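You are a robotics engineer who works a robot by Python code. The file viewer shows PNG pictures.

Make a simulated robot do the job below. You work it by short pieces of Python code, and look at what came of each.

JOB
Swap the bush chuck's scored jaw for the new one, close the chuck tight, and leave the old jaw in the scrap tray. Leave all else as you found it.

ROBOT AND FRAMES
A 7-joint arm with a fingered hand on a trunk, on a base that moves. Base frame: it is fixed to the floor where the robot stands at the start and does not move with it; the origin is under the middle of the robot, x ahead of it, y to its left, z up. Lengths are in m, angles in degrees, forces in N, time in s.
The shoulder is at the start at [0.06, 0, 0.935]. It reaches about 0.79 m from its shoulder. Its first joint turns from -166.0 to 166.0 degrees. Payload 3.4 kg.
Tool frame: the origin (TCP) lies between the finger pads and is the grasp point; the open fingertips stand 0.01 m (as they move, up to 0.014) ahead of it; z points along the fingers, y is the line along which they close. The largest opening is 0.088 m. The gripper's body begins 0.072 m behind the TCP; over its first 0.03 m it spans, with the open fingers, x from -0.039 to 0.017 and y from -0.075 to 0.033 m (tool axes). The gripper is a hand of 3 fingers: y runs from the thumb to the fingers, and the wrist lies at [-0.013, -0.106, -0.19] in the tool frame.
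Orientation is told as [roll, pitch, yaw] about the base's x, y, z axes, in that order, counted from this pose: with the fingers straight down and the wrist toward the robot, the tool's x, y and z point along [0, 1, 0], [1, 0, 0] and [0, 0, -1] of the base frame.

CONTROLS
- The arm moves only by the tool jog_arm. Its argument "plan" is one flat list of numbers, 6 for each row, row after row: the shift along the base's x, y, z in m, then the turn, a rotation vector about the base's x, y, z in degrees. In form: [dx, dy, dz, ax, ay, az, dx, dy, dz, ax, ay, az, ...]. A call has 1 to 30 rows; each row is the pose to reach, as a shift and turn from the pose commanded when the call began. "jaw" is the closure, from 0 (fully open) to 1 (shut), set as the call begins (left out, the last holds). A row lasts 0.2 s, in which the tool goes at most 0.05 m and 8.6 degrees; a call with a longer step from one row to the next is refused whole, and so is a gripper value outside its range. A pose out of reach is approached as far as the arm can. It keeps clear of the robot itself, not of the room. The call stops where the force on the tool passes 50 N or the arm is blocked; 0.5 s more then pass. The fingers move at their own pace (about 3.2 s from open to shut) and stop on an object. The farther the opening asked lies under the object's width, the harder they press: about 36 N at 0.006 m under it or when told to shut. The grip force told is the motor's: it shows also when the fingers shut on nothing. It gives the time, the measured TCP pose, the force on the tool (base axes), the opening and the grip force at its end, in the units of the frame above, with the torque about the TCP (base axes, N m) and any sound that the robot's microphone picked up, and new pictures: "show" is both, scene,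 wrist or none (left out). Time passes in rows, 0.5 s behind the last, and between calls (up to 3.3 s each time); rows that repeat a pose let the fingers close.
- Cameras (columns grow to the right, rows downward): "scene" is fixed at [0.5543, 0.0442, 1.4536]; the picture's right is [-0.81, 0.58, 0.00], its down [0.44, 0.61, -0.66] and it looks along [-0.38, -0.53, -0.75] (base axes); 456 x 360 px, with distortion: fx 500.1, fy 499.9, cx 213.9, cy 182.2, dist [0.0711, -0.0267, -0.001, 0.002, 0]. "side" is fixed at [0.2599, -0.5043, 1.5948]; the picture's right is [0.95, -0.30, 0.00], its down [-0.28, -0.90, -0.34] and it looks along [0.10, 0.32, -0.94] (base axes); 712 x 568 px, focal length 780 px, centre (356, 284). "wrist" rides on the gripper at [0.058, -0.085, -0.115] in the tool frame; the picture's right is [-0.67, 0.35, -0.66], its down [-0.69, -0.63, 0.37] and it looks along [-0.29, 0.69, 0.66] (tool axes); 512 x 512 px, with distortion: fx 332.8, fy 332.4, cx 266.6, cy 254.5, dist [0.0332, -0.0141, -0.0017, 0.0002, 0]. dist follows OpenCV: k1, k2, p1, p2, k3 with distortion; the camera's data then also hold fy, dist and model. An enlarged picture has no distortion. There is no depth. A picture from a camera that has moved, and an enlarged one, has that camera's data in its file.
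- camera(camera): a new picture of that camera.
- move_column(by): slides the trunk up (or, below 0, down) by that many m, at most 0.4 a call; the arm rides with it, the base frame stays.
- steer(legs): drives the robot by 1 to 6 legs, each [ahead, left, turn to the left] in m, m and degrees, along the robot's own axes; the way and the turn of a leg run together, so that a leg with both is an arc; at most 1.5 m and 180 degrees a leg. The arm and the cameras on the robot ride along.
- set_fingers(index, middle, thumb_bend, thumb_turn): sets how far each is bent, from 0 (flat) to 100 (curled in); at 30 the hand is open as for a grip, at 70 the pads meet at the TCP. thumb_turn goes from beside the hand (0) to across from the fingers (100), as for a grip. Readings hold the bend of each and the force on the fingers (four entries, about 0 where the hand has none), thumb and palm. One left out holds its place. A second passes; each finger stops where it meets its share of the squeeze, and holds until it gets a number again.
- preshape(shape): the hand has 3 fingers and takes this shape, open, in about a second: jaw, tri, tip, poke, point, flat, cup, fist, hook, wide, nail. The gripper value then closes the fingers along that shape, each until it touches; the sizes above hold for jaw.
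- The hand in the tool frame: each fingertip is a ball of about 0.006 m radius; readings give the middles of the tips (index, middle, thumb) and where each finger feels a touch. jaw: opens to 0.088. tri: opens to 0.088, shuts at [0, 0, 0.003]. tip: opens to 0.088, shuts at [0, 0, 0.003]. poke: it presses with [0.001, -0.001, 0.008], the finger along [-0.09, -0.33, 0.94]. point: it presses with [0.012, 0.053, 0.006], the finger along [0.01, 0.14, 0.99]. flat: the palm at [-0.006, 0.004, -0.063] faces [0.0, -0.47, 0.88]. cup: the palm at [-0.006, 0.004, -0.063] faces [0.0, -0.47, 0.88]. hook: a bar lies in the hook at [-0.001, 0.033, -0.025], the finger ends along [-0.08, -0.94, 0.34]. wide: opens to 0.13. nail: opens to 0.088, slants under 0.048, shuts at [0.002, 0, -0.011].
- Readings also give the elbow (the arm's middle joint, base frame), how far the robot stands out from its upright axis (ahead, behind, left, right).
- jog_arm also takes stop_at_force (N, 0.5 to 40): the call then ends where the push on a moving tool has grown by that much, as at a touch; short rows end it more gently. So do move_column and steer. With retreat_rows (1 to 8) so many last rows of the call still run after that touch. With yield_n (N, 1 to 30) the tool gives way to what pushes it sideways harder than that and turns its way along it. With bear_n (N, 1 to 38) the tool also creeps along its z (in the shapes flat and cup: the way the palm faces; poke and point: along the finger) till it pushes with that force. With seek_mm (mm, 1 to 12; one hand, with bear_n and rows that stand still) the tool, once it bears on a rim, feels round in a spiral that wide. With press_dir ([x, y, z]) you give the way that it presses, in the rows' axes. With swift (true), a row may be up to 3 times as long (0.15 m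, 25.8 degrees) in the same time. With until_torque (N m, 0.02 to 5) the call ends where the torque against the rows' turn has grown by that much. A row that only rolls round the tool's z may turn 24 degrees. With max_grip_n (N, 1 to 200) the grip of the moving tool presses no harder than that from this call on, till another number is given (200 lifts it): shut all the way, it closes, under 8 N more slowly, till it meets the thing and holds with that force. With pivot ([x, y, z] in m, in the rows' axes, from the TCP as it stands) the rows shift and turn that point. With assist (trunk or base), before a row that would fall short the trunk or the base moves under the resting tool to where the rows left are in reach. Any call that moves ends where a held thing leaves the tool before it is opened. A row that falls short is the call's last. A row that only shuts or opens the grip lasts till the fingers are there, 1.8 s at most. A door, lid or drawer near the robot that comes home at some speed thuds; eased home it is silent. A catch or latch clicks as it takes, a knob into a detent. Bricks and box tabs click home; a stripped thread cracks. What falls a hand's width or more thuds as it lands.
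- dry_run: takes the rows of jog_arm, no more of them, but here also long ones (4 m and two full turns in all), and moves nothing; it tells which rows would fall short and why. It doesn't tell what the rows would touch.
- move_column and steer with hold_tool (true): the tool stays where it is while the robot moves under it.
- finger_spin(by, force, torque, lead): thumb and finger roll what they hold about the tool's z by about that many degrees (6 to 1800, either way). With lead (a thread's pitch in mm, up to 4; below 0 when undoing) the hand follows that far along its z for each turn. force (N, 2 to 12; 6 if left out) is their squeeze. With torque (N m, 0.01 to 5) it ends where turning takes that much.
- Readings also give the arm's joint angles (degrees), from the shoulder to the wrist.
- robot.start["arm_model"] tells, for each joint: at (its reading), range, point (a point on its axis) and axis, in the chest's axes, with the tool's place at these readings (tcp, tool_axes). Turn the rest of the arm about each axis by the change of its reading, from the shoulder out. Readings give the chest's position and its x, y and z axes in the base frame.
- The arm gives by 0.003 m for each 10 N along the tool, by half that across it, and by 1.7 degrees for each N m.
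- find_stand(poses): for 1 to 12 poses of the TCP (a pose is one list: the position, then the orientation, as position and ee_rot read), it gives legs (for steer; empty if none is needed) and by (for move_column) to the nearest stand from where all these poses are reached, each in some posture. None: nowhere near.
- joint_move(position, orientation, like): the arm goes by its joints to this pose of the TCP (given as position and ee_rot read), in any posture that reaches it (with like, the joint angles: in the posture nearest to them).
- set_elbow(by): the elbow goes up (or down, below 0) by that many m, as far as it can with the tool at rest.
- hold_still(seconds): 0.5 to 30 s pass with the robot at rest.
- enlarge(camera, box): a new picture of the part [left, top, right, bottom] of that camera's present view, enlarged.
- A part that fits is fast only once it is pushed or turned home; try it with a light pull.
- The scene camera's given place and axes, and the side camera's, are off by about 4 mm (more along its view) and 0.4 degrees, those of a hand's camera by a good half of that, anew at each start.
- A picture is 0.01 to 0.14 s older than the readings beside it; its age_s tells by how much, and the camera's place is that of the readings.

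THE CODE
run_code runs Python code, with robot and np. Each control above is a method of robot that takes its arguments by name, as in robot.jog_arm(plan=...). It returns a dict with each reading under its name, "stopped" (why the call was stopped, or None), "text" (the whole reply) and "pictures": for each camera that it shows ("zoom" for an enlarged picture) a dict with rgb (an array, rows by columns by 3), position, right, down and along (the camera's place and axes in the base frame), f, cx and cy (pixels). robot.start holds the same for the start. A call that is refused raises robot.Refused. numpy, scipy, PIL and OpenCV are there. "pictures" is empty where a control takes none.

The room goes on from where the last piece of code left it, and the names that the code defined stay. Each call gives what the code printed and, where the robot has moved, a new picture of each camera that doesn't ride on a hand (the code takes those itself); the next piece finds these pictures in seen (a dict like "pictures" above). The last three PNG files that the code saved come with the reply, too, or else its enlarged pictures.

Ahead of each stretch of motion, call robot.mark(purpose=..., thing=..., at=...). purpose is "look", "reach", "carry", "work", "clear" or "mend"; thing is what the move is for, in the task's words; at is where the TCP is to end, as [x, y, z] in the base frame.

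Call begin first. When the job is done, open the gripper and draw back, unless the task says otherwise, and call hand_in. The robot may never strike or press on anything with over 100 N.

Request:
begin()

```text
The code runs in /workdir/runs/start0.
t: 0.0
position: [0.0618, -0.3355, 0.9548]
ee_rot: [-0.1, -0.1, 0.0]
contact_force: [0.0, -0.2, -0.2]
wrist_torque: [0.01, 0.01, 0.01]
grip_width: 0.0875
finger_force: 0.1
shape: jaw
bend: [30.0, 30.0, 30.0, 97.0]
finger forces: [0.0, 0.0, 0.0, 0.1, 0.0, 0.1]
fingertips: [[0.0051, 0.0489, 0.0026], [-0.0095, 0.0505, 0.0028], [-0.0002, -0.0502, 0.0006]]
joint angles: [-1.3, -25.9, -91.1, 100.5, 11.3, 79.1, -92.1]
elbow: [-0.0538, -0.037, 1.1703]
trunk travel left (down, up): [-0.408, 0.182]
robot x, y, heading: [-0.0007, 0.0011, -0.2]
stands out: [0.245, 0.245, 0.238, 0.385]
chest position: [-0.0011, 0.0008, 0.9349]
chest axes: [[1.0, 0.0, 0.0012], [0.0, 1.0, 0.0], [-0.0012, 0.0, 1.0]]
at 0 s; pictures: scene, side
```

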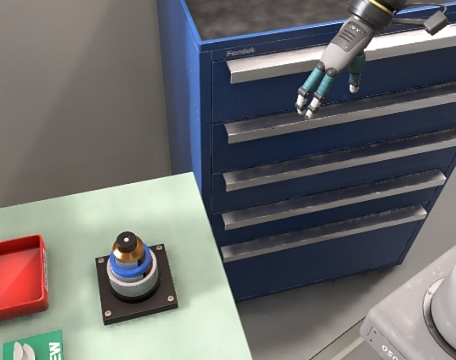

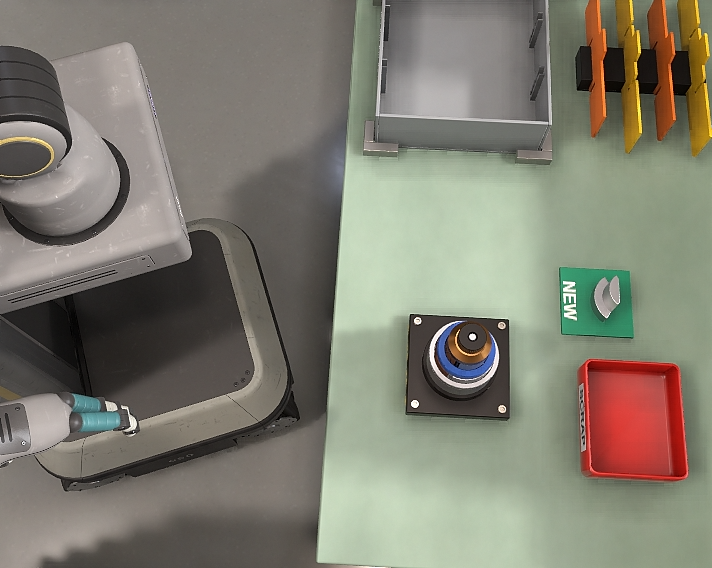

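```python
from PIL import Image
import json
print({k:v for k,v in robot.start.items() if k not in('pictures','text')})
def save(p,name):
    Image.fromarray(p['rgb']).save(name)
def info(p):
    return {k:v for k,v in p.items() if k!='rgb'}
r=robot.enlarge(camera='side',box=[400,300,530,430]); z1=r['pictures']['zoom']; save(z1,'a.png'); print(info(z1),z1['rgb'].shape)
r=robot.enlarge(camera='scene',box=[85,220,190,330]); z2=r['pictures']['zoom']; save(z2,'b.png'); print(info(z2),z2['rgb'].shape)
r=robot.enlarge(camera='side',box=[550,255,645,350]); z3=r['pictures']['zoom']; save(z3,'c.png'); print(info(z3),z3['rgb'].shape)
```

```text
{'stopped': None, 't': 0.0, 'position': [0.0618, -0.3355, 0.9548], 'ee_rot': [-0.1, -0.1, 0.0], 'contact_force': [0.0, -0.2, -0.2], 'wrist_torque': [0.01, 0.01, 0.01], 'grip_width': 0.0875, 'finger_force': 0.1, 'shape': 'jaw', 'bend': [30.0, 30.0, 30.0, 97.0], 'finger forces': [0.0, 0.0, 0.0, 0.1, 0.0, 0.1], 'fingertips': [[0.0051, 0.0489, 0.0026], [-0.0095, 0.0505, 0.0028], [-0.0002, -0.0502, 0.0006]], 'joint angles': [-1.3, -25.9, -91.1, 100.5, 11.3, 79.1, -92.1], 'elbow': [-0.0538, -0.037, 1.1703], 'trunk travel left (down, up)': [-0.408, 0.182], 'robot x, y, heading': [-0.0007, 0.0011, -0.2], 'stands out': [0.245, 0.245, 0.238, 0.385], 'chest position': [-0.0011, 0.0008, 0.9349], 'chest axes': [[1.0, 0.0, 0.0012], [0.0, 1.0, 0.0], [-0.0012, 0.0, 1.0]], 'arm_model': {'at': [-1.25, -25.94, -91.13, 100.51, 11.26, 79.14, -92.15], 'range': [[-164.0, 164.0], [-84.0, 118.0], [-147.0, 147.0], [2.0, 147.0], [-164.0, 164.0], [-115.0, 115.0], [-172.0, 172.0]], 'point': [[0.0609, 0.0, -0.1532], [0.0611, 0.0, 0.0003], [0.0271, -0.0008, 0.0706], [-0.0523, -0.0368, 0.2343], [-0.0587, -0.1409, 0.2473], [-0.041, -0.3482, 0.2109], [0.001, -0.3482, 0.1549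]], 'axis': [[-0.0012, 0.0, -1.0], [-0.0218, 0.9998, 0.0001], [-0.4362, -0.0096, 0.8998], [0.8998, -0.0001, 0.4362], [0.0836, -0.9814, -0.1727], [0.7989, -0.0376, 0.6003], [0.6007, -0.0002, -0.7995]], 'slides': [False, False, False, False, False, False, False], 'tcp': [0.0646, -0.3356, 0.0209], 'tool_axes': [[0.0002, 1.0, -0.0001], [1.0, -0.0002, -0.0014], [-0.0014, -0.0001, -1.0]]}}
{'position': array([ 0.2599, -0.5043,  1.5948]), 'right': array([ 0.9545, -0.2982,  0.    ]), 'down': array([-0.2804, -0.8976, -0.3401]), 'along': array([ 0.1014,  0.3247, -0.9404]), 'f': 3409.2, 'cx': -120.2, 'cy': -69.9, 'age_s': 0.052} (568, 712, 3)
{'position': array([0.5543, 0.0442, 1.4536]), 'right': array([-0.8133,  0.5818,  0.    ]), 'down': array([ 0.4384,  0.6129, -0.6574]), 'along': array([-0.3824, -0.5347, -0.7536]), 'f': 1643.5, 'cx': 478.1, 'cy': -124.0, 'age_s': 0.056} (360, 456, 3)
{'position': array([ 0.2599, -0.5043,  1.5948]), 'right': array([ 0.9545, -0.2982,  0.    ]), 'down': array([-0.2804, -0.8976, -0.3401]), 'along': array([ 0.1014,  0.3247, -0.9404]), 'f': 4665.3, 'cx': -1087.9, 'cy': 173.4, 'age_s': 0.052} (568, 712, 3)
at 0 s; pictures: a.png, b.png, c.png
```

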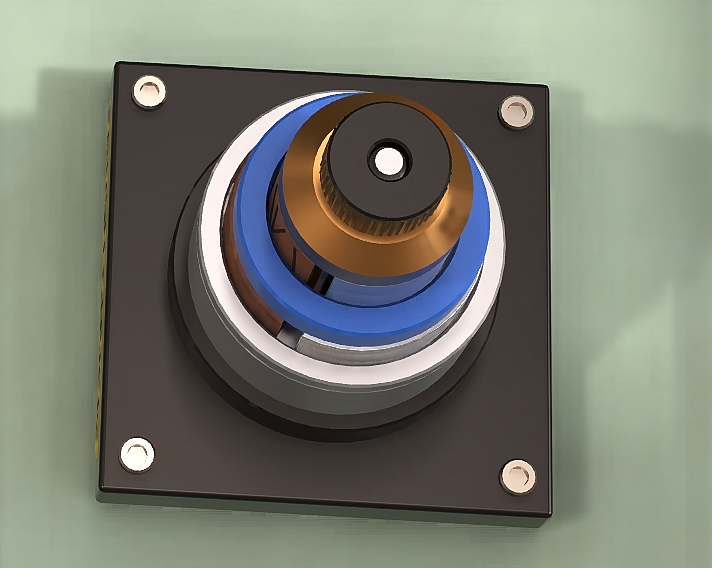

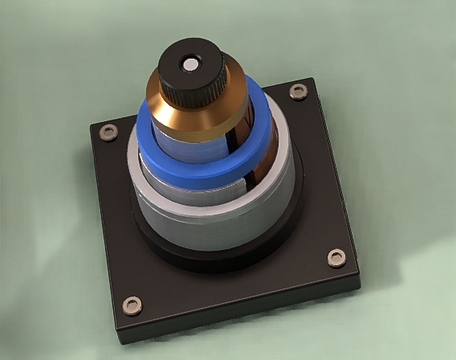

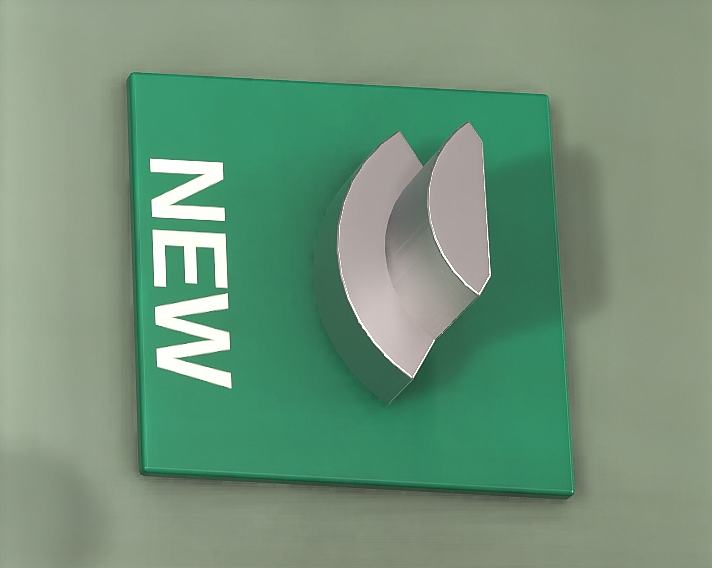

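```python
def zoom(cam,box,name=None,scale=1):
    r=robot.enlarge(camera=cam,box=box); z=r['pictures']['zoom']
    if name:
        im=Image.fromarray(z['rgb'])
        if scale!=1: im=im.resize((int(im.width*scale),int(im.height*scale)),Image.LANCZOS)
        im.save(name)
    return z
zs=zoom('side',[415,315,510,400],'a.png',1.5); print(info(zs))
zc=zoom('scene',[100,228,170,298],'b.png',2.5); print(info(zc))
w=robot.camera(camera='wrist')['pictures']['wrist']; save(w,'c.png'); print(info(w))
```

```text
{'position': array([ 0.2599, -0.5043,  1.5948]), 'right': array([ 0.9545, -0.2982,  0.    ]), 'down': array([-0.2804, -0.8976, -0.3401]), 'along': array([ 0.1014,  0.3247, -0.9404]), 'f': 5214.1, 'cx': -355.7, 'cy': -207.2, 'age_s': 0.052}
{'position': array([0.5543, 0.0442, 1.4536]), 'right': array([-0.8133,  0.5818,  0.    ]), 'down': array([ 0.4384,  0.6129, -0.6574]), 'along': array([-0.3824, -0.5347, -0.7536]), 'f': 2576.7, 'cx': 633.2, 'cy': -235.6, 'age_s': 0.056}
{'position': array([-0.0229, -0.2759,  1.0705]), 'right': array([ 0.3472, -0.6702,  0.656 ]), 'down': array([-0.6296, -0.6849, -0.3666]), 'along': array([ 0.695 , -0.2858, -0.6598]), 'f': 332.8, 'cx': 266.6, 'cy': 254.5, 'fy': 332.4, 'dist': array([ 0.0332, -0.0141, -0.0017,  0.0002,  0.    ]), 'model': 'radial', 'age_s': 0.031}
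at 0 s; pictures: a.png, b.png, c.png
```

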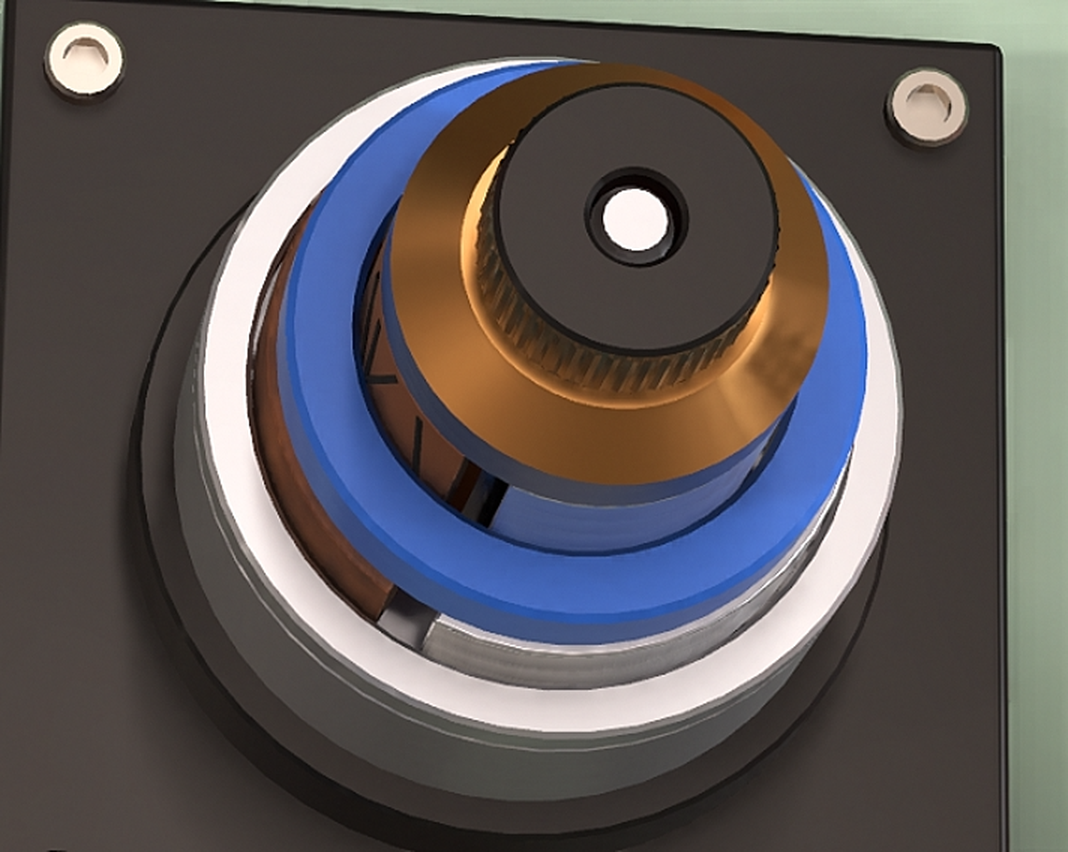

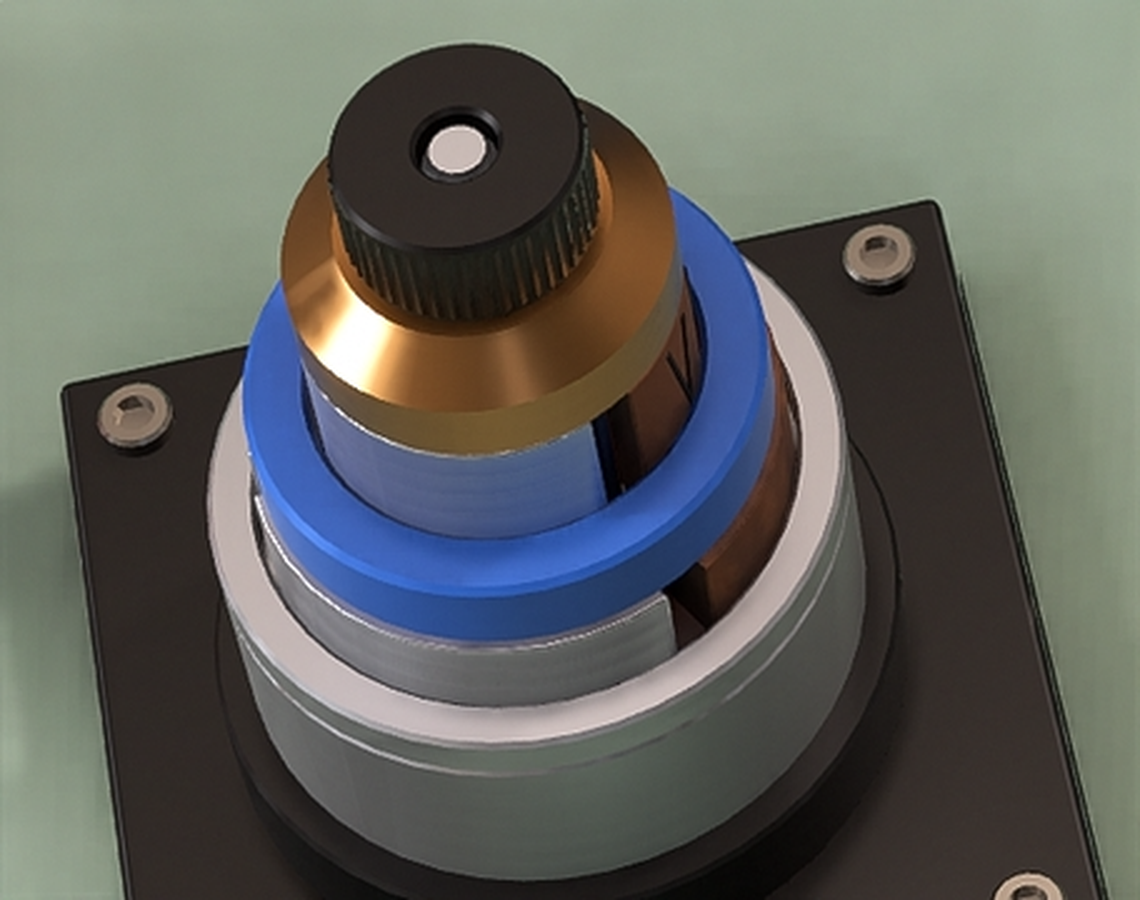

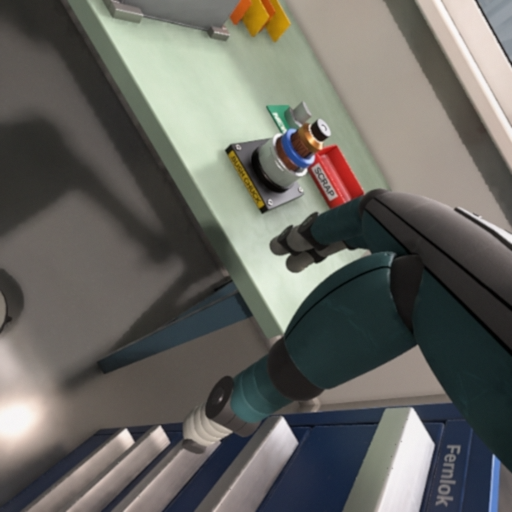

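```python
zw=zoom('wrist',[220,100,340,220],'a.png',2); print(info(zw))
im=Image.open('a.png').rotate(60,resample=Image.BICUBIC); im.save('b.png')
zw2=zoom('wrist',[255,90,325,160],'c.png',2); print(info(zw2))
```

```text
{'position': array([-0.0229, -0.2759,  1.0705]), 'right': array([ 0.3472, -0.6702,  0.656 ]), 'down': array([-0.6296, -0.6849, -0.3666]), 'along': array([ 0.695 , -0.2858, -0.6598]), 'f': 1422.9, 'cx': 198.9, 'cy': 657.3, 'age_s': 0.031}
{'position': array([-0.0229, -0.2759,  1.0705]), 'right': array([ 0.3472, -0.6702,  0.656 ]), 'down': array([-0.6296, -0.6849, -0.3666]), 'along': array([ 0.695 , -0.2858, -0.6598]), 'f': 2446.2, 'cx': 84.9, 'cy': 1201.0, 'age_s': 0.031}
at 0 s; pictures: a.png, b.png, c.png
```

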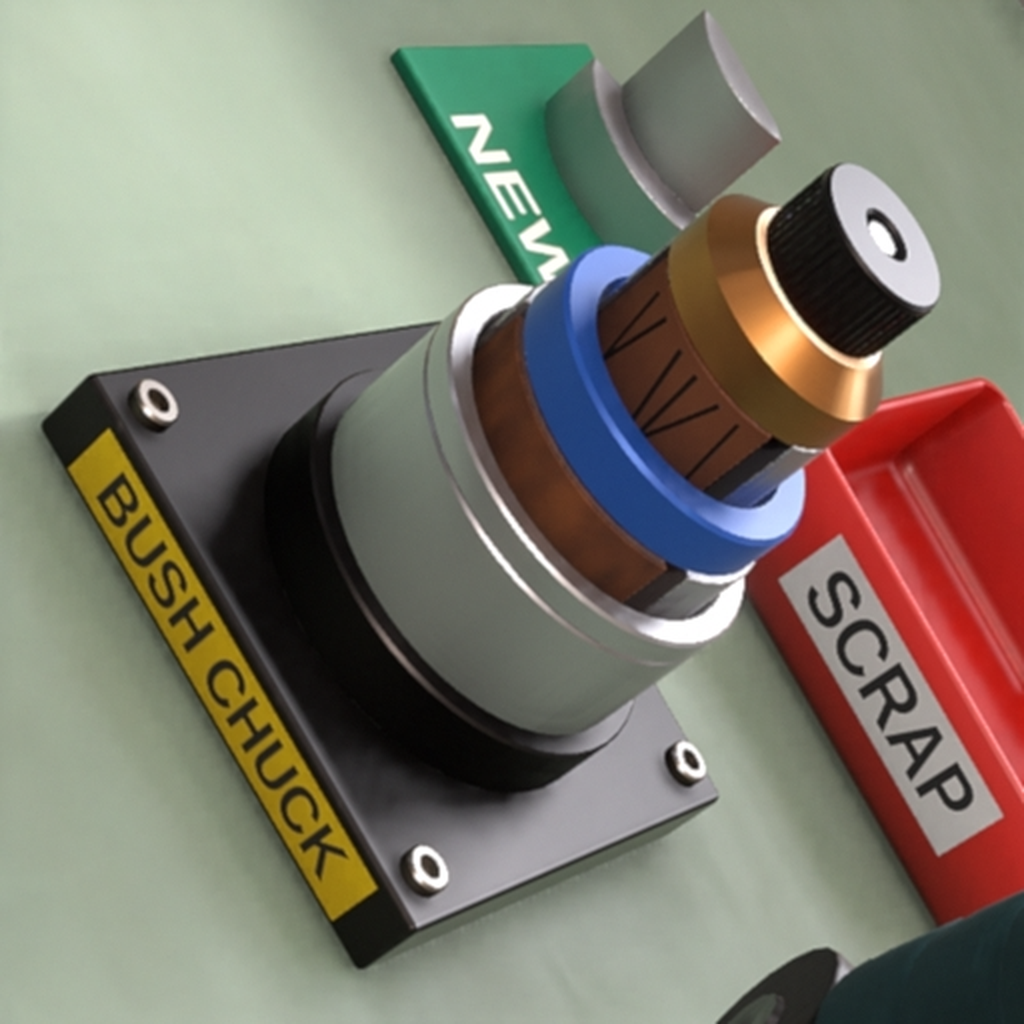

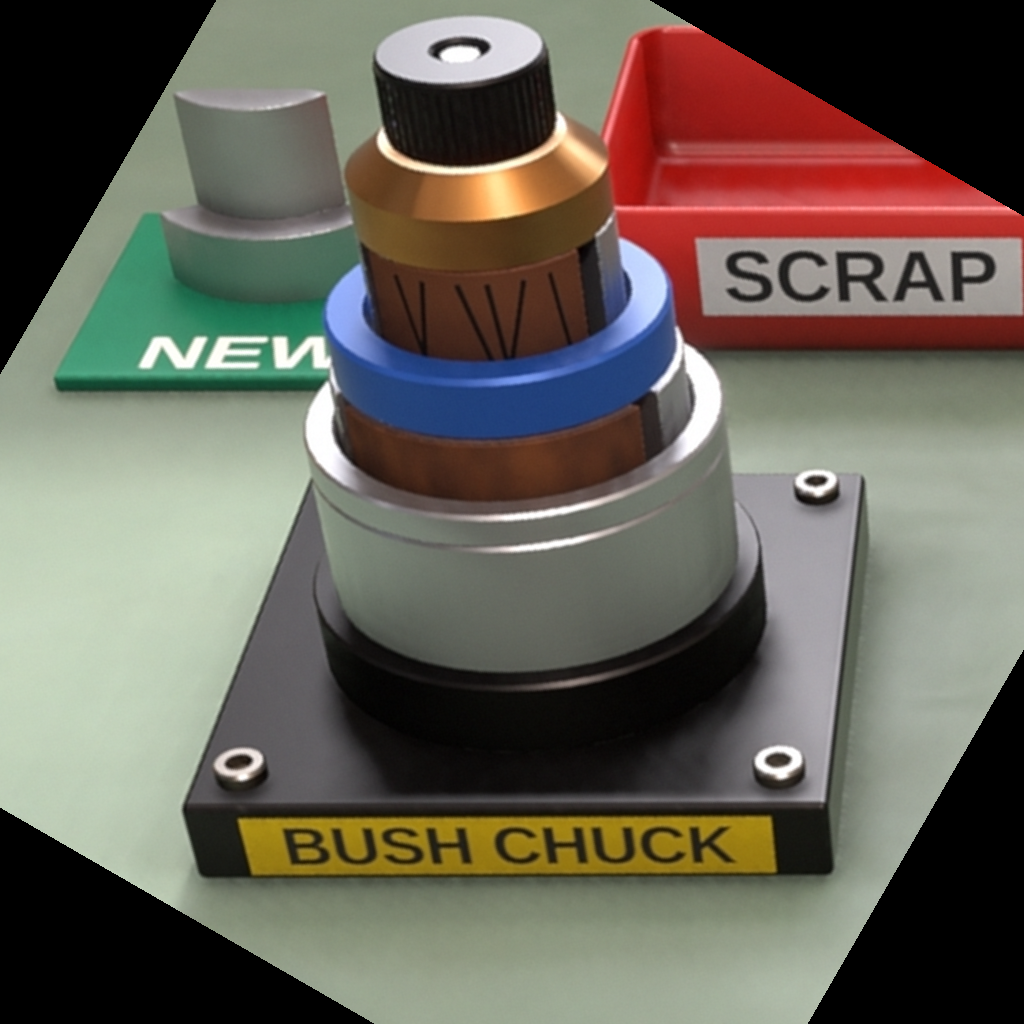

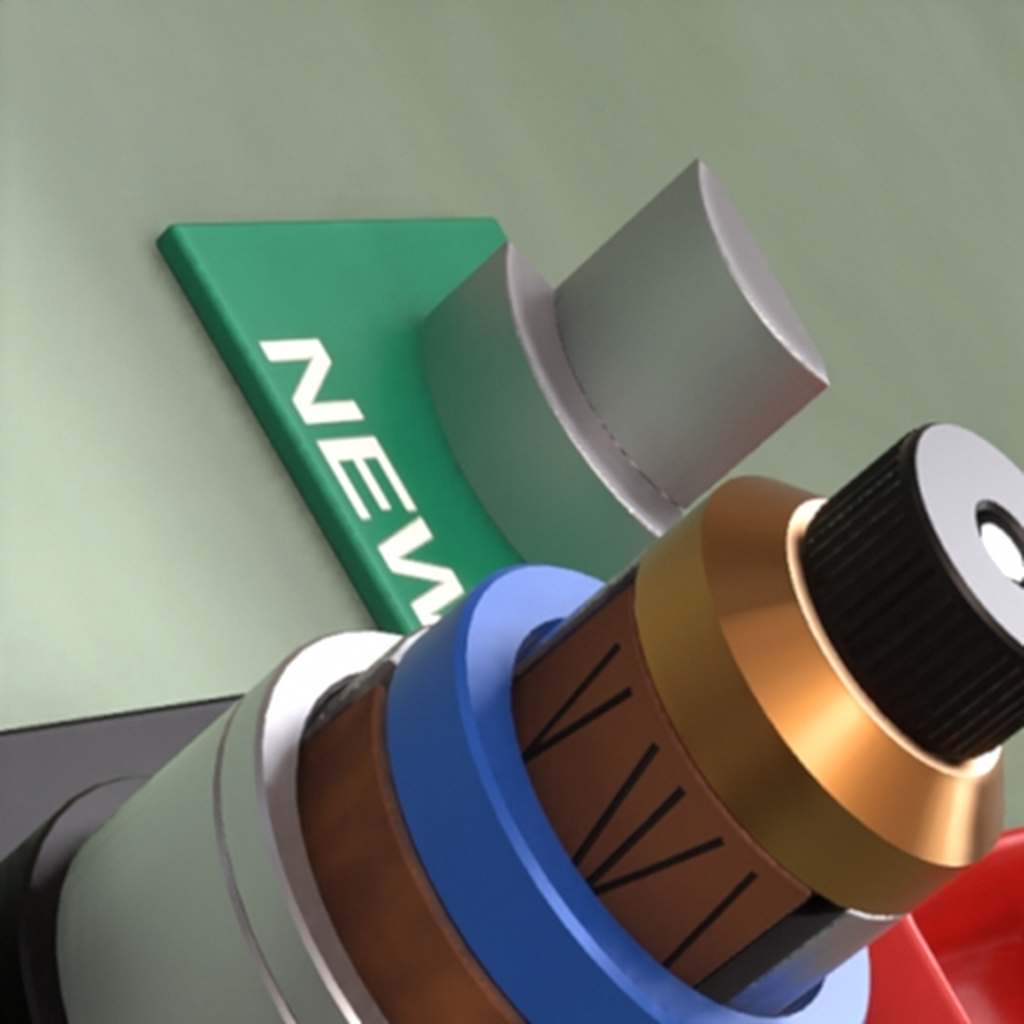

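```python
from scipy.optimize import least_squares
from scipy.spatial.transform import Rotation as Rot
import cv2
def ray(p,u,v):
    if 'dist' in p and p['dist'] is not None:
        K=np.array([[p['f'],0,p['cx']],[0,p.get('fy',p['f']),p['cy']],[0,0,1]])
        x,y=cv2.undistortPoints(np.array([[[u,v]]],float),K,np.array(p['dist']))[0,0]
    else:
        x=(u-p['cx'])/p['f']; y=(v-p['cy'])/p['f']
    d=np.array(p['along'])+x*np.array(p['right'])+y*np.array(p['down'])
    return np.array(p['position']),d/np.linalg.norm(d)
def proj(p,X):
    X=np.atleast_2d(X)-np.array(p['position'])
    c=np.stack([X@p['right'],X@p['down'],X@p['along']],1)
    if 'dist' in p and p['dist'] is not None:
        K=np.array([[p['f'],0,p['cx']],[0,p.get('fy',p['f']),p['cy']],[0,0,1]])
        return cv2.projectPoints(c,np.zeros(3),np.zeros(3),K,np.array(p['dist']))[0][:,0]
    return np.stack([p['cx']+p['f']*c[:,0]/c[:,2],p['cy']+p['f']*c[:,1]/c[:,2]],1)
def tri(obs):
    A=np.zeros((3,3));b=np.zeros(3)
    for p,u,v in obs:
        o,d=ray(p,u,v); M=np.eye(3)-np.outer(d,d); A+=M; b+=M@o
    X=np.linalg.solve(A,b)
    res=[np.linalg.norm(np.cross(X-ray(p,u,v)[0],ray(p,u,v)[1]))*1000 for p,u,v in obs]
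    return X,np.round(res,1)
def onz(p,u,v,z):
    o,d=ray(p,u,v); return o+d*(z-o[2])/d[2]
np.set_printoptions(precision=4,suppress=True,linewidth=150)
def h(u,v,s): return ((u+.5)/s-.5,(v+.5)/s-.5)
pts={
'stud':[(z1,389,160.5),(z2,190.5,64),(zw,*h(882,238,2))],
'sNL':[(z1,149,91),(z2,336.5,257),(zw,*h(157,402,2))],
'sNR':[(z1,137.5,454),(z2,298,90.5),(zw,*h(428,868,2))],
'sFR':[(z1,518.5,476.5),(z2,108,131.5),(zw,*h(689,761,2))],
'sFL':[(z1,516.5,111.5),(z2,131.5,305)],
'jTL':[(z3,469,122),(zw2,*h(698,159,2))],
'jTR':[(z3,479,294),(zw2,*h(827,385,2))],
'jSL':[(z3,399,131),(zw2,*h(509,242,2))],
'gNL':[(z3,132,73),(zw2,*h(174,225,2))],
'gFL':[(z3,548,95),(zw2,*h(496,218,2))],
}
for k,o in pts.items(): print(k,*tri(o))
```

```text
stud [ 0.425  -0.3417  0.8864] [1.3 1.5 2.5]
sNL [ 0.3984 -0.2829  0.781 ] [1.4 1.5 2.6]
sNR [ 0.3661 -0.3687  0.7813] [1.2 2.  2.8]
sFR [ 0.4518 -0.4013  0.7815] [0.9 2.1 2.8]
sFL [ 0.4843 -0.3167  0.7823] [0. 0.]
jTL [ 0.6164 -0.3049  0.8064] [1.5 1.5]
jTR [ 0.6049 -0.3357  0.8063] [1.3 1.3]
jSL [ 0.6149 -0.2963  0.7805] [1.4 1.4]
gNL [ 0.5781 -0.2659  0.7642] [1.5 1.5]
gFL [ 0.652  -0.2939  0.7644] [1.4 1.4]
at 0 s; pictures: none, as the robot has not moved
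```

```python
def corr(p,c):
    q=dict(p); Rm=np.stack([p['right'],p['down'],p['along']],1)
    U,_,Vt=np.linalg.svd(Rm); Rm=U@Vt
    q['position']=np.array(p['position'])+Rm@c[:3]
    R2=Rm@Rot.from_rotvec(c[3:]).as_matrix()
    q['right'],q['down'],q['along']=R2[:,0],R2[:,1],R2[:,2]
    return q
def which(p):
    if np.allclose(p['position'],[0.2599,-0.5043,1.5948],atol=1e-3): return 'side'
    if np.allclose(p['position'],[0.5543,0.0442,1.4536],atol=1e-3): return 'scene'
    return 'wrist'
CAL={k:np.zeros(6) for k in('side','scene','wrist')}
def C(p): return corr(p,CAL[which(p)])
known=[]
def BA(pts,known=known,show=True):
    names=list(pts); X0=np.concatenate([tri(pts[k])[0] for k in names])
    cams=['side','scene','wrist']
    def f(x):
        cal={c:x[6*i:6*i+6] for i,c in enumerate(cams)}
        r=[]
        for c in cams:
            s=0.55 if c=='wrist' else 1
            r+=list(cal[c]/(s*np.array([.0025,.0025,.004,.0045,.0045,.0045])))
        for i,k in enumerate(names):
            X=x[18+3*i:21+3*i]
            for p,u,v in pts[k]:
                q=corr(p,cal[which(p)]); dd=np.linalg.norm(X-q['position'])
                r+=list((proj(q,X)[0]-[u,v])/p['f']*dd/0.0003)
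        for X,p,u,v,s in known:
            q=corr(p,cal[which(p)]); dd=np.linalg.norm(X-q['position'])
            r+=list((proj(q,X)[0]-[u,v])/p['f']*dd/s)
        zs_=[x[18+3*names.index(k)+2] for k in('sNL','sNR','sFR','sFL')]
        r+=list((np.array(zs_)-np.mean(zs_))/0.0001)
        cs=np.mean([x[18+3*names.index(k):20+3*names.index(k)] for k in('sNL','sNR','sFR','sFL')],0)
        r+=list((cs-x[18+3*names.index('stud'):20+3*names.index('stud')])/0.0002)
        return np.array(r)
    s=least_squares(f,np.concatenate([np.zeros(18),X0]),x_scale=0.001)
    for i,c in enumerate(cams): CAL[c]=s.x[6*i:6*i+6]
    cov=np.linalg.inv(s.jac.T@s.jac); sd=np.sqrt(np.diag(cov))
    P={k:s.x[18+3*i:21+3*i] for i,k in enumerate(names)}
    if show:
        print('cost',s.cost,CAL)
        for i,k in enumerate(names): print(k,P[k],sd[18+3*i:21+3*i],tri([(C(p),u,v) for p,u,v in pts[k]])[1])
    return P
P=BA(pts)
ax=P['stud'][:2]
# profile: intersect rays with the vertical plane through the axis and camera
def prof(p,u,v,ax):
    o,d=ray(C(p),u,v); return o,d
# straighten views: resample each picture on a vertical plane through the axis, facing the camera
def circ(c,r,z,n=180):
    a=np.linspace(0,2*np.pi,n); return np.stack([c[0]+r*np.cos(a),c[1]+r*np.sin(a),np.full(n,z)],1)
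def fitc(obs,ax,r0,z0):
    def f(x):
        return [np.linalg.norm(onz(C(p),u,v,x[1])[:2]-ax)-x[0] for p,u,v in obs]
    s=least_squares(f,[r0,z0]); return s.x,np.round(np.array(s.fun)*1000,1)
S=lambda u,v:(zs,*h(u,v,1.5)); Cc=lambda u,v:(zc,*h(u,v,2.5)); W=lambda u,v:(zw,*h(u,v,2))
cs={
'nut top':([S(495,215),S(778,225),S(637,83),S(637,356),Cc(460,44),Cc(460,250),Cc(329,160),Cc(587,140)],.015,.886),
'cone top':([S(462,245),S(625,408),S(520,368),Cc(333,225),Cc(470,334),W(757,240),W(850,372)],.018,.871),
'cone max top':([S(390,265),S(828,290),S(615,484),Cc(281,270),Cc(480,411),Cc(676,230),W(706,240),W(840,420)],.023,.862),
'cone bottom':([S(610,506),S(510,484),Cc(480,455),Cc(590,420),W(668,270),W(775,436),W(712,372)],.023,.853),
'ring top out':([S(287,330),S(867,350),S(580,620),Cc(245,380),Cc(500,595),Cc(769,360),W(569,310),W(740,545)],.031,.84),
'ring top in':([S(353,325),S(580,555),S(796,405),Cc(500,538),Cc(706,340),Cc(302,390),W(597,320),W(740,507)],.024,.84),
'ring bottom':([S(575,644),S(445,615),Cc(500,640),Cc(665,590),W(524,340),W(690,570)],.031,.83),
'cup top in':([S(248,370),S(560,689),Cc(510,706),Cc(802,440),Cc(251,510),W(472,370),W(660,617)],.034,.82),
'cup top out':([S(203,380),S(560,735),S(902,410),Cc(510,745),Cc(208,510),Cc(843,440),W(446,370),W(680,645)],.038,.82),
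'cup bottom':([S(530,800),Cc(540,880),W(332,460),W(560,734)],.038,.79),
}
for k,(o,r0,z0) in cs.items(): print(k,*fitc(o,ax,r0,z0))
```

```text
cost 2.743864917465775 {'side': array([-0.0007, -0.0015, -0.0012,  0.002 , -0.0016,  0.0016]), 'scene': array([-0.0007,  0.0005,  0.0015, -0.0042,  0.0029, -0.003 ]), 'wrist': array([ 0.0001,  0.0003,  0.0002,  0.0005, -0.0004,  0.0004])}
stud [ 0.4248 -0.3394  0.8855] [0.0021 0.0015 0.0021] [0.1 0.1 0.1]
sNL [ 0.3981 -0.2803  0.7804] [0.0021 0.0015 0.0025] [0.  0.1 0.1]
sNR [ 0.3657 -0.3662  0.7804] [0.002  0.0015 0.0025] [0.1 0.1 0.1]
sFR [ 0.4515 -0.3988  0.7804] [0.0023 0.0016 0.0026] [0.  0.1 0.1]
sFL [ 0.4841 -0.3128  0.7804] [0.0024 0.0016 0.0025] [0.1 0.1]
jTL [ 0.615  -0.3034  0.8075] [0.003  0.0017 0.0027] [0.1 0.1]
jTR [ 0.6033 -0.3342  0.8074] [0.0029 0.0017 0.0027] [0. 0.]
jSL [ 0.6134 -0.2948  0.7818] [0.003  0.0017 0.0029] [0.1 0.1]
gNL [ 0.5766 -0.2644  0.7656] [0.0028 0.0017 0.0029] [0. 0.]
gFL [ 0.6504 -0.2924  0.7657] [0.0032 0.0018 0.003 ] [0. 0.]
nut top [0.0134 0.8856] [-0.2  0.1 -0.1  0.2 -0.1 -0.3 -0.2  0.6]
cone top [0.0147 0.872 ] [-0.   0.2 -0.1 -0.  -0.2 -0.5  0.6]
cone max top [0.0212 0.8673] [-0.  -0.   0.1 -0.3  0.   0.3 -0.1 -0. ]
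cone bottom [0.0215 0.8594] [-0.1 -0.1  0.1  0.1  0.1  0.  -0.1]
ring top out [0.0289 0.8431] [-0.1  0.  -0.  -0.4  0.3  0.4 -0.9  0.7]
ring top in [0.0223 0.8439] [-0.1  0.1  0.2  0.2  0.  -0.3 -0.1 -0.1]
ring bottom [0.0293 0.8339] [-0.2 -0.1 -0.   0.5  0.  -0.2]
cup top in [0.031 0.823] [-0.2  0.2  0.2  0.2 -0.1 -0.  -0.2]
cup top out [0.0356 0.822 ] [-0.4  0.   0.3 -0.2  0.1  0.1  0.4 -0.3]
cup bottom [0.036  0.7927] [ 0.   0.1  0.  -0.1]
at 0 s; pictures: none, as the robot has not moved
```

```python
def ang(X,c=None):
    c=ax if c is None else c
    d=X[:2]-c; return round(np.degrees(np.arctan2(d[1],d[0]))%360,1),round(np.linalg.norm(d)*1000,1)
print('old foot corner R', ang(onz(C(zs),*h(393,590,1.5),0.834)), ang(onz(C(zw),*h(668,567,2),0.834)))
print('nb foot corner R', ang(onz(C(zs),*h(437,617,1.5),0.834)), ang(onz(C(zw),*h(691,575,2),0.834)))
print('old foot corner L', ang(onz(C(zc),*h(706,568,2.5),0.834)),ang(onz(C(zw2),*h(383,686,2),0.834)))
print('nb foot corner L', ang(onz(C(zc),*h(668,596,2.5),0.834)))
for n,(u,v) in dict(oL=(469,122),iL=(483,141),iR=(490,275),oR=(479,294),mid=(428.5,205)).items(): print(n,onz(C(z3),u,v,0.8075))
for n,(u,v) in dict(oL=(399,131),oR=(412,378),mid=(338,250)).items(): print(n,onz(C(z3),u,v,0.7818))
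sd=robot.start['pictures']['side']
for n,(u,v) in dict(t1=(584,360),t2=(680,363),t3=(689,481),t4=(589,478)).items(): print(n,onz(C(sd),u,v,0.79))
for n,(u,v) in dict(edge1=(318,562),edge2=(350,100),box1=(363,156),box2=(552,164),free1=(400,240),free2=(460,240),free3=(520,230)).items(): print(n,onz(C(sd),u,v,0.762))
print('plate bottom', tri([(C(z1),96.5,502),(C(zw),*h(361,968,2))]), 'top', tri([(C(z1),99,488),(C(zw),*h(413,928,2))]))
R0=np.array([[0,1,0],[1,0,0],[0,0,-1.]]).T
def Rof(e): return Rot.from_euler('xyz',e,degrees=True).as_matrix()@R0
last=robot.start
cmd={'p':np.array(last['position']),'e':np.array(last['ee_rot'],float)}
def plan_path(way,e1=None,vmax=0.04,amax=7.5,acc=0.015,endv=None,turn_frac=(0,1)):
    p0=cmd['p']; W_=[p0]+[np.array(w,float) for w in way]
    Pp=np.array(W_)
    L=np.r_[0,np.cumsum(np.linalg.norm(np.diff(Pp,axis=0),axis=1))]
    rv=np.zeros(3) if e1 is None else Rot.from_matrix(Rof(e1)@Rof(cmd['e']).T).as_rotvec(degrees=True)
    for n in range(1,31):
        i=np.arange(n); v=np.minimum(np.minimum((i+0.7)*acc,(n-i-0.3)*(endv or acc)),vmax)
        if v.sum()<L[-1]: continue
        s=np.cumsum(v)/v.sum()
        t=np.clip((s-turn_frac[0])/(turn_frac[1]-turn_frac[0]),0,1)
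        if np.max(np.diff(np.r_[0,t]))*np.linalg.norm(rv)<=amax: break
    else: raise Exception('too long')
    pos=np.stack([np.interp(s*L[-1],L,Pp[:,k]) for k in range(3)],1)-p0
    return np.hstack([pos,np.outer(t,rv)])
def bez(*cp,n=30):
    cp=np.array(cp,float); t=np.linspace(0,1,n)[1:,None]; from math import comb
    m=len(cp)-1; return list(sum(comb(m,k)*t**k*(1-t)**(m-k)*cp[k] for k in range(m+1)))
rows=plan_path(bez(cmd['p'],[0.40,-0.339,0.965],[ax[0],ax[1],0.95],[ax[0],ax[1],0.908]),[0,0,-30])
print(len(rows)); print(robot.dry_run(plan=rows.ravel().tolist())['text'])
print(robot.find_stand(poses=[[.425,-.339,.88,0,0,-30],[.61,-.32,.80,0,0,-21],[.61,-.32,.80,0,0,69],[.425,-.339,.85,0,0,69],[.58,-.46,.80,0,0,-21],[.42,-.19,.77,0,0,-30]])['text'])
print(robot.find_stand(poses=[[.425,-.339,.88,0,0,-30],[.61,-.32,.80,0,0,-21],[.58,-.46,.80,0,0,-21],[.42,-.19,.77,0,0,-30]])['text'])
print(robot.find_stand(poses=[[.425,-.339,.85,0,0,-111],[.61,-.32,.80,0,0,-111]])['text'])
```

```text
old foot corner R (np.float64(215.0), np.float64(29.8)) (np.float64(211.8), np.float64(31.0))
nb foot corner R (np.float64(224.8), np.float64(29.8)) (np.float64(222.7), np.float64(30.2))
old foot corner L (np.float64(103.4), np.float64(30.8)) (np.float64(109.0), np.float64(30.0))
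nb foot corner L (np.float64(93.7), np.float64(30.7))
oL [ 0.615  -0.3035  0.8075]
iL [ 0.6159 -0.3076  0.8075]
iR [ 0.6066 -0.3314  0.8075]
oR [ 0.6033 -0.3341  0.8075]
mid [ 0.6015 -0.3159  0.8075]
oL [ 0.6134 -0.2947  0.7818]
oR [ 0.5962 -0.3399  0.7818]
mid [ 0.5932 -0.313   0.7818]
t1 [ 0.5509 -0.377   0.79  ]
t2 [ 0.6466 -0.4105  0.79  ]
t3 [ 0.6023 -0.5244  0.79  ]
t4 [ 0.5075 -0.4915  0.79  ]
edge1 [ 0.223  -0.4857  0.762 ]
edge2 [0.4145 0.0221 0.762 ]
box1 [ 0.4061 -0.058   0.762 ]
box2 [ 0.62   -0.1368  0.762 ]
free1 [ 0.4137 -0.1762  0.762 ]
free2 [ 0.4802 -0.1971  0.762 ]
free3 [ 0.5513 -0.2062  0.762 ]
plate bottom (array([ 0.3547, -0.3713,  0.7634]), array([0.2, 0.2])) top (array([ 0.3547, -0.3706,  0.7777]), array([0.1, 0.1]))
12
every row is in reach
fingertips at the last pose, as now bent (base frame): [[0.471, -0.36, 0.907], [0.465, -0.372, 0.906], [0.383, -0.314, 0.908]]
legs: [[0.075, -0.225, 0.0], [0.0, 0.0, -30.0]]
by: -0.1
legs: [[0.3, -0.075, 0.0]]
by: -0.2
legs: [[0.15, -0.075, 0.0]]
by: 0.1
at 0 s; pictures: scene, side
```

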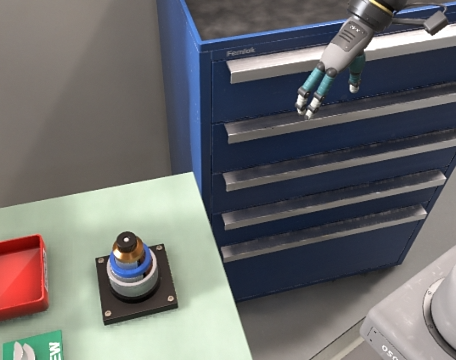

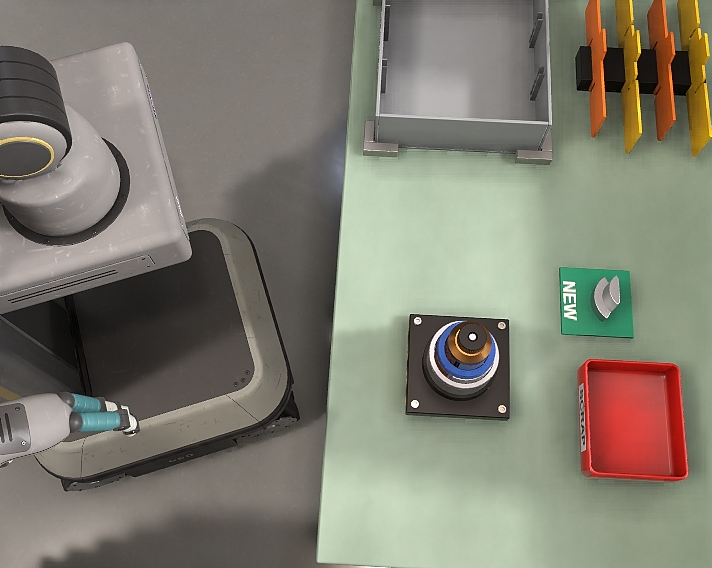

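```python
def dry(poses):
    rows=[]
    for ps in poses:
        rv=Rot.from_matrix(Rof(ps[3:])@Rof(cmd['e']).T).as_rotvec(degrees=True)
        rows+=list(np.array(ps[:3])-cmd['p'])+list(rv)
    return robot.dry_run(plan=[float(x) for x in rows])['text']
for ps in [[.425,-.339,.84,0,0,-21],[.425,-.339,.93,0,0,-21],[.607,-.318,.80,0,0,-21],[.607,-.318,.86,0,0,-21],[.577,-.45,.80,0,0,-21],[.577,-.45,.80,0,0,-40],[.565,-.43,.80,0,0,-40],[.565,-.43,.85,0,0,-40],[.42,-.19,.77,0,0,-21],[.50,-.21,.77,0,0,-21],[.425,-.339,.85,0,0,-111],[.425,-.339,.85,0,0,69]]:
    print(ps,'\n  ',dry([[.425,-.339,.92,0,0,-21],ps]).replace('\n',' | '),'\n  ',robot.find_stand(poses=[ps])['text'].replace('\n',' | '))
```

```text
[0.425, -0.339, 0.84, 0, 0, -21] 
   every row is in reach | fingertips at the last pose, as now bent (base frame): [[0.474, -0.352, 0.839], [0.47, -0.365, 0.838], [0.38, -0.321, 0.84]] 
   legs: [] | by: 0.0
[0.425, -0.339, 0.93, 0, 0, -21] 
   every row is in reach | fingertips at the last pose, as now bent (base frame): [[0.474, -0.352, 0.929], [0.47, -0.365, 0.928], [0.38, -0.321, 0.93]] 
   legs: [] | by: 0.0
[0.607, -0.318, 0.8, 0, 0, -21] 
   every row is in reach | fingertips at the last pose, as now bent (base frame): [[0.656, -0.331, 0.799], [0.652, -0.344, 0.798], [0.562, -0.3, 0.8]] 
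   legs: [[0.075, -0.075, 0.0]] | by: 0.0
[0.607, -0.318, 0.86, 0, 0, -21] 
   every row is in reach | fingertips at the last pose, as now bent (base frame): [[0.656, -0.331, 0.859], [0.652, -0.344, 0.858], [0.562, -0.3, 0.86]] 
   legs: [[0.075, -0.075, 0.0]] | by: 0.0
[0.577, -0.45, 0.8, 0, 0, -21] 
   would fall short: row 2 (row 2: the arm is stretched; short by 0.028 m and 0.0 degrees; no clear posture reaches the last pose from here; it does with the base 0.1 m ahead and 0.0 to the left; it does with the tool turned by [-11.0, -28.0, 0.0] degrees about the base axes; with assist the robot looks for a place from which the rows are in reach) | fingertips at the last pose, as now bent (base frame): [[0.626, -0.463, 0.799], [0.622, -0.476, 0.798], [0.532, -0.432, 0.8]] 
   legs: [[0.075, -0.15, 0.0]] | by: 0.0
[0.577, -0.45, 0.8, 0, 0, -40] 
   would fall short: row 2 (row 2: the arm is stretched; short by 0.012 m and 1.0 degrees; no clear posture reaches the last pose from here; it does with the base 0.1 m ahead and 0.0 to the left; it does with the tool turned by [3.0, -30.0, 0.0] degrees about the base axes; with assist the robot looks for a place from which the rows are in reach) | fingertips at the last pose, as now bent (base frame): [[0.619, -0.478, 0.799], [0.611, -0.489, 0.798], [0.54, -0.418, 0.8]] 
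   legs: [[0.075, -0.15, 0.0]] | by: 0.0
[0.565, -0.43, 0.8, 0, 0, -40] 
   every row is in reach | fingertips at the last pose, as now bent (base frame): [[0.607, -0.458, 0.799], [0.599, -0.469, 0.798], [0.528, -0.398, 0.8]] 
   legs: [[0.075, -0.075, 0.0]] | by: 0.0
[0.565, -0.43, 0.85, 0, 0, -40] 
   every row is in reach | fingertips at the last pose, as now bent (base frame): [[0.607, -0.458, 0.849], [0.599, -0.469, 0.848], [0.528, -0.398, 0.85]] 
   legs: [[0.075, -0.075, 0.0]] | by: 0.0
[0.42, -0.19, 0.77, 0, 0, -21] 
   every row is in reach | fingertips at the last pose, as now bent (base frame): [[0.469, -0.203, 0.769], [0.465, -0.216, 0.768], [0.375, -0.172, 0.77]] 
   legs: [] | by: 0.0
[0.5, -0.21, 0.77, 0, 0, -21] 
   every row is in reach | fingertips at the last pose, as now bent (base frame): [[0.549, -0.223, 0.769], [0.545, -0.236, 0.768], [0.455, -0.192, 0.77]] 
   legs: [] | by: 0.0
[0.425, -0.339, 0.85, 0, 0, -111] 
   every row is in reach | fingertips at the last pose, as now bent (base frame): [[0.414, -0.387, 0.849], [0.4, -0.382, 0.848], [0.444, -0.292, 0.85]] 
   legs: [] | by: 0.1
[0.425, -0.339, 0.85, 0, 0, 69] 
   every row is in reach | fingertips at the last pose, as now bent (base frame): [[0.439, -0.291, 0.849], [0.453, -0.296, 0.848], [0.409, -0.386, 0.85]] 
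   legs: [[0.0, -0.15, 0.0]] | by: 0.0
at 0 s; pictures: scene, side
```

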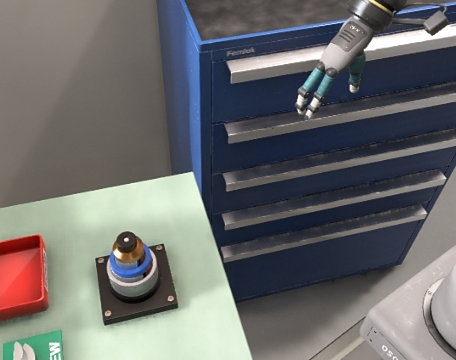

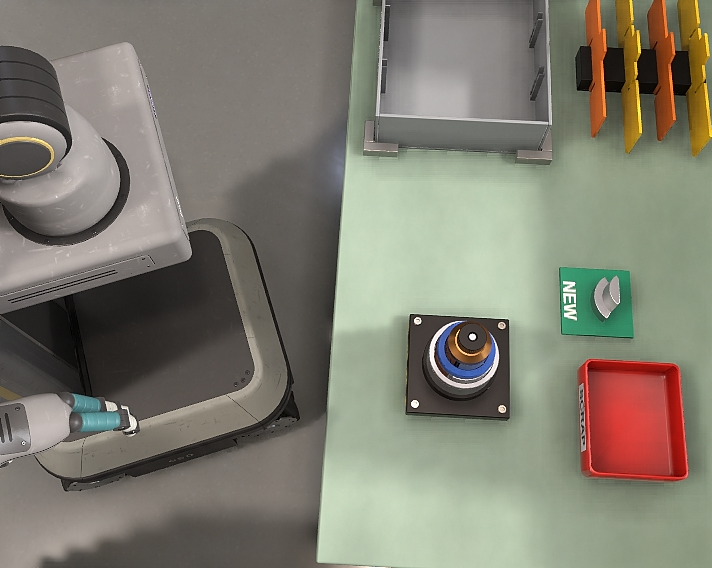

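```python
sc=robot.start['pictures']['scene']
print('leg foot',onz(C(w),101,367,0))
print('cabinet floor',onz(C(sc),238,303,0),onz(C(sc),402,265,0))
for z in(.7,.8,.9): print('cab top',z,onz(C(sc),199,45,z),onz(C(sc),340,22,z))
for z in(.25,.3,.35): print('base corner',z,onz(C(sd),285,415,z),onz(C(sd),232,225,z))
for z in(.7,.78): print('chest corner',z,onz(C(sd),190,258,z),onz(C(sd),132,43,z))
zoom('wrist',[60,230,300,420],'a.png',1.5)
zoom('side',[560,345,710,495],'b.png',1)
```

```text
leg foot [ 0.2792 -0.4547  0.    ]
cabinet floor [ 0.0514 -0.5194  0.    ] [-0.4787 -0.3163  0.    ]
cab top 0.7 [-0.0677 -0.8885  0.7   ] [-0.4382 -0.7535  0.7   ]
cab top 0.8 [ 0.015  -0.7646  0.8   ] [-0.3062 -0.6476  0.8   ]
cab top 0.9 [ 0.0978 -0.6407  0.9   ] [-0.1742 -0.5416  0.9   ]
base corner 0.25 [ 0.214  -0.2281  0.25  ] [0.2154 0.1488 0.25  ]
base corner 0.3 [ 0.2157 -0.2383  0.3   ] [0.217  0.1246 0.3   ]
base corner 0.35 [ 0.2173 -0.2485  0.35  ] [0.2187 0.1004 0.35  ]
chest corner 0.7 [ 0.1695 -0.0969  0.7   ] [0.1665 0.2387 0.7   ]
chest corner 0.78 [ 0.1775 -0.1331  0.78  ] [0.1748 0.1725 0.78  ]
at 0 s; pictures: a.png, b.png
```

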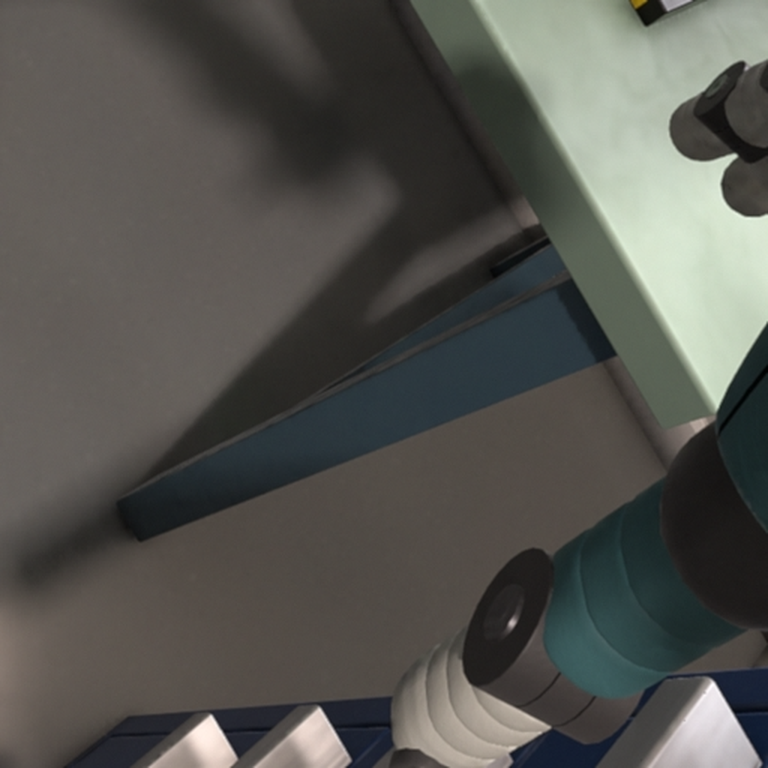

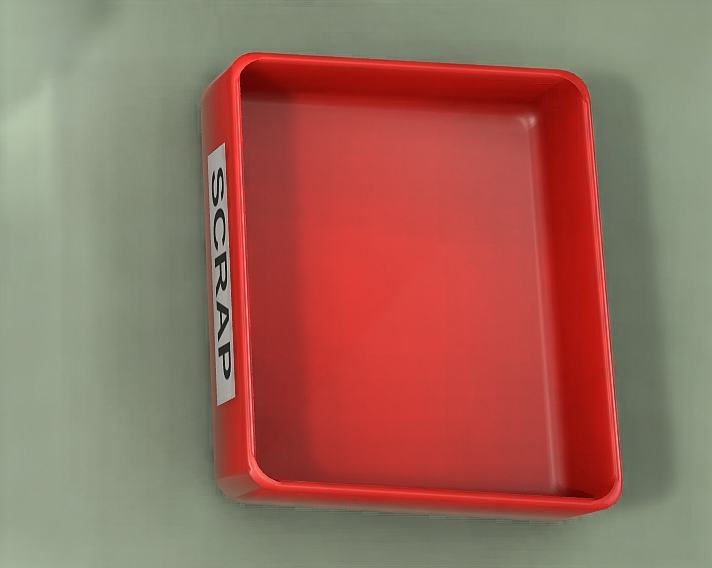

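```python
KEYS=['t','stopped','position','ee_rot','contact_force','wrist_torque','grip_width','finger_force','bend','finger forces','fingertips']
def rep(r,full=False):
    global last; last=r
    if full: print(r['text'])
    else:
        skip=('joint angles','elbow','trunk travel','robot x','stands out','chest','shape')
        print(' | '.join(l for l in r['text'].split('\n') if not l.startswith(skip)))
def sync(r=None):
    r=r or last; cmd['p']=np.array(r['position']); cmd['e']=np.array(r['ee_rot'],float)
def go(way,e=None,hold=0,pk={},quiet=False,**kw):
    rows=plan_path(way,e,**pk)
    if hold: rows=np.vstack([rows]+[rows[-1:]]*hold)
    r=robot.jog_arm(plan=[float(x) for x in rows.ravel()],**kw)
    cmd['p']=np.array(way[-1],float)
    if e is not None: cmd['e']=np.array(e,float)
    rep(r)
    if r['stopped']: sync(r)
    return r
robot.mark(purpose='reach',thing="the bush chuck's nut",at=[0.425,-0.339,0.883])
r=robot.steer(legs=[[0.07,-0.05,0]]); rep(r,True); print(info(r['pictures']['scene']))
r=robot.preshape(shape='tip'); rep(r); sync()
```

```text
t: 1.9
position: [0.1335, -0.3852, 0.9546]
ee_rot: [-0.1, -0.1, 0.1]
contact_force: [0.0, 0.0, 0.1]
wrist_torque: [0.0, -0.01, 0.01]
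grip_width: 0.0878
finger_force: 0.1
shape: jaw
bend: [30.0, 30.0, 30.0, 97.0]
finger forces: [0.1, 0.0, 0.0, 0.1, 0.0, 0.1]
fingertips: [[0.0051, 0.0489, 0.0026], [-0.0095, 0.0505, 0.0028], [-0.0002, -0.0502, 0.0006]]
joint angles: [-1.5, -23.7, -92.9, 100.5, 13.6, 79.5, -94.1]
elbow: [0.0254, -0.0859, 1.1731]
trunk travel left (down, up): [-0.408, 0.182]
robot x, y, heading: [0.0682, -0.0478, 0.2]
stands out: [0.275, 0.275, 0.279, 0.386]
chest position: [0.0691, -0.05, 0.9347]
chest axes: [[1.0, 0.0019, 0.0011], [-0.0019, 1.0, 0.0], [-0.0011, 0.0, 1.0]]
{'position': array([0.5543, 0.0442, 1.4536]), 'right': array([-0.8133,  0.5818,  0.    ]), 'down': array([ 0.4384,  0.6129, -0.6574]), 'along': array([-0.3824, -0.5347, -0.7536]), 'f': 500.1, 'cx': 213.9, 'cy': 182.2, 'fy': 499.9, 'dist': array([ 0.0711, -0.0267, -0.001 ,  0.002 ,  0.    ]), 'model': 'radial', 'age_s': 0.055}
t: 2.8 | position: [0.1333, -0.3851, 0.9546] | ee_rot: [-0.1, -0.1, 0.1] | contact_force: [-0.4, 1.1, -0.1] | wrist_torque: [0.02, 0.01, 0.02] | grip_width: 0.0859 | finger_force: 0.0 | bend: [31.0, 91.0, 33.0, 97.0] | finger forces: [0.1, 0.0, 0.1, 0.1, 0.1, 0.0] | fingertips: [[0.0002, 0.0477, 0.0024], [-0.0069, -0.0026, -0.0381], [-0.0002, -0.0502, 0.0006]]
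at 3 s; pictures: scene, side
```

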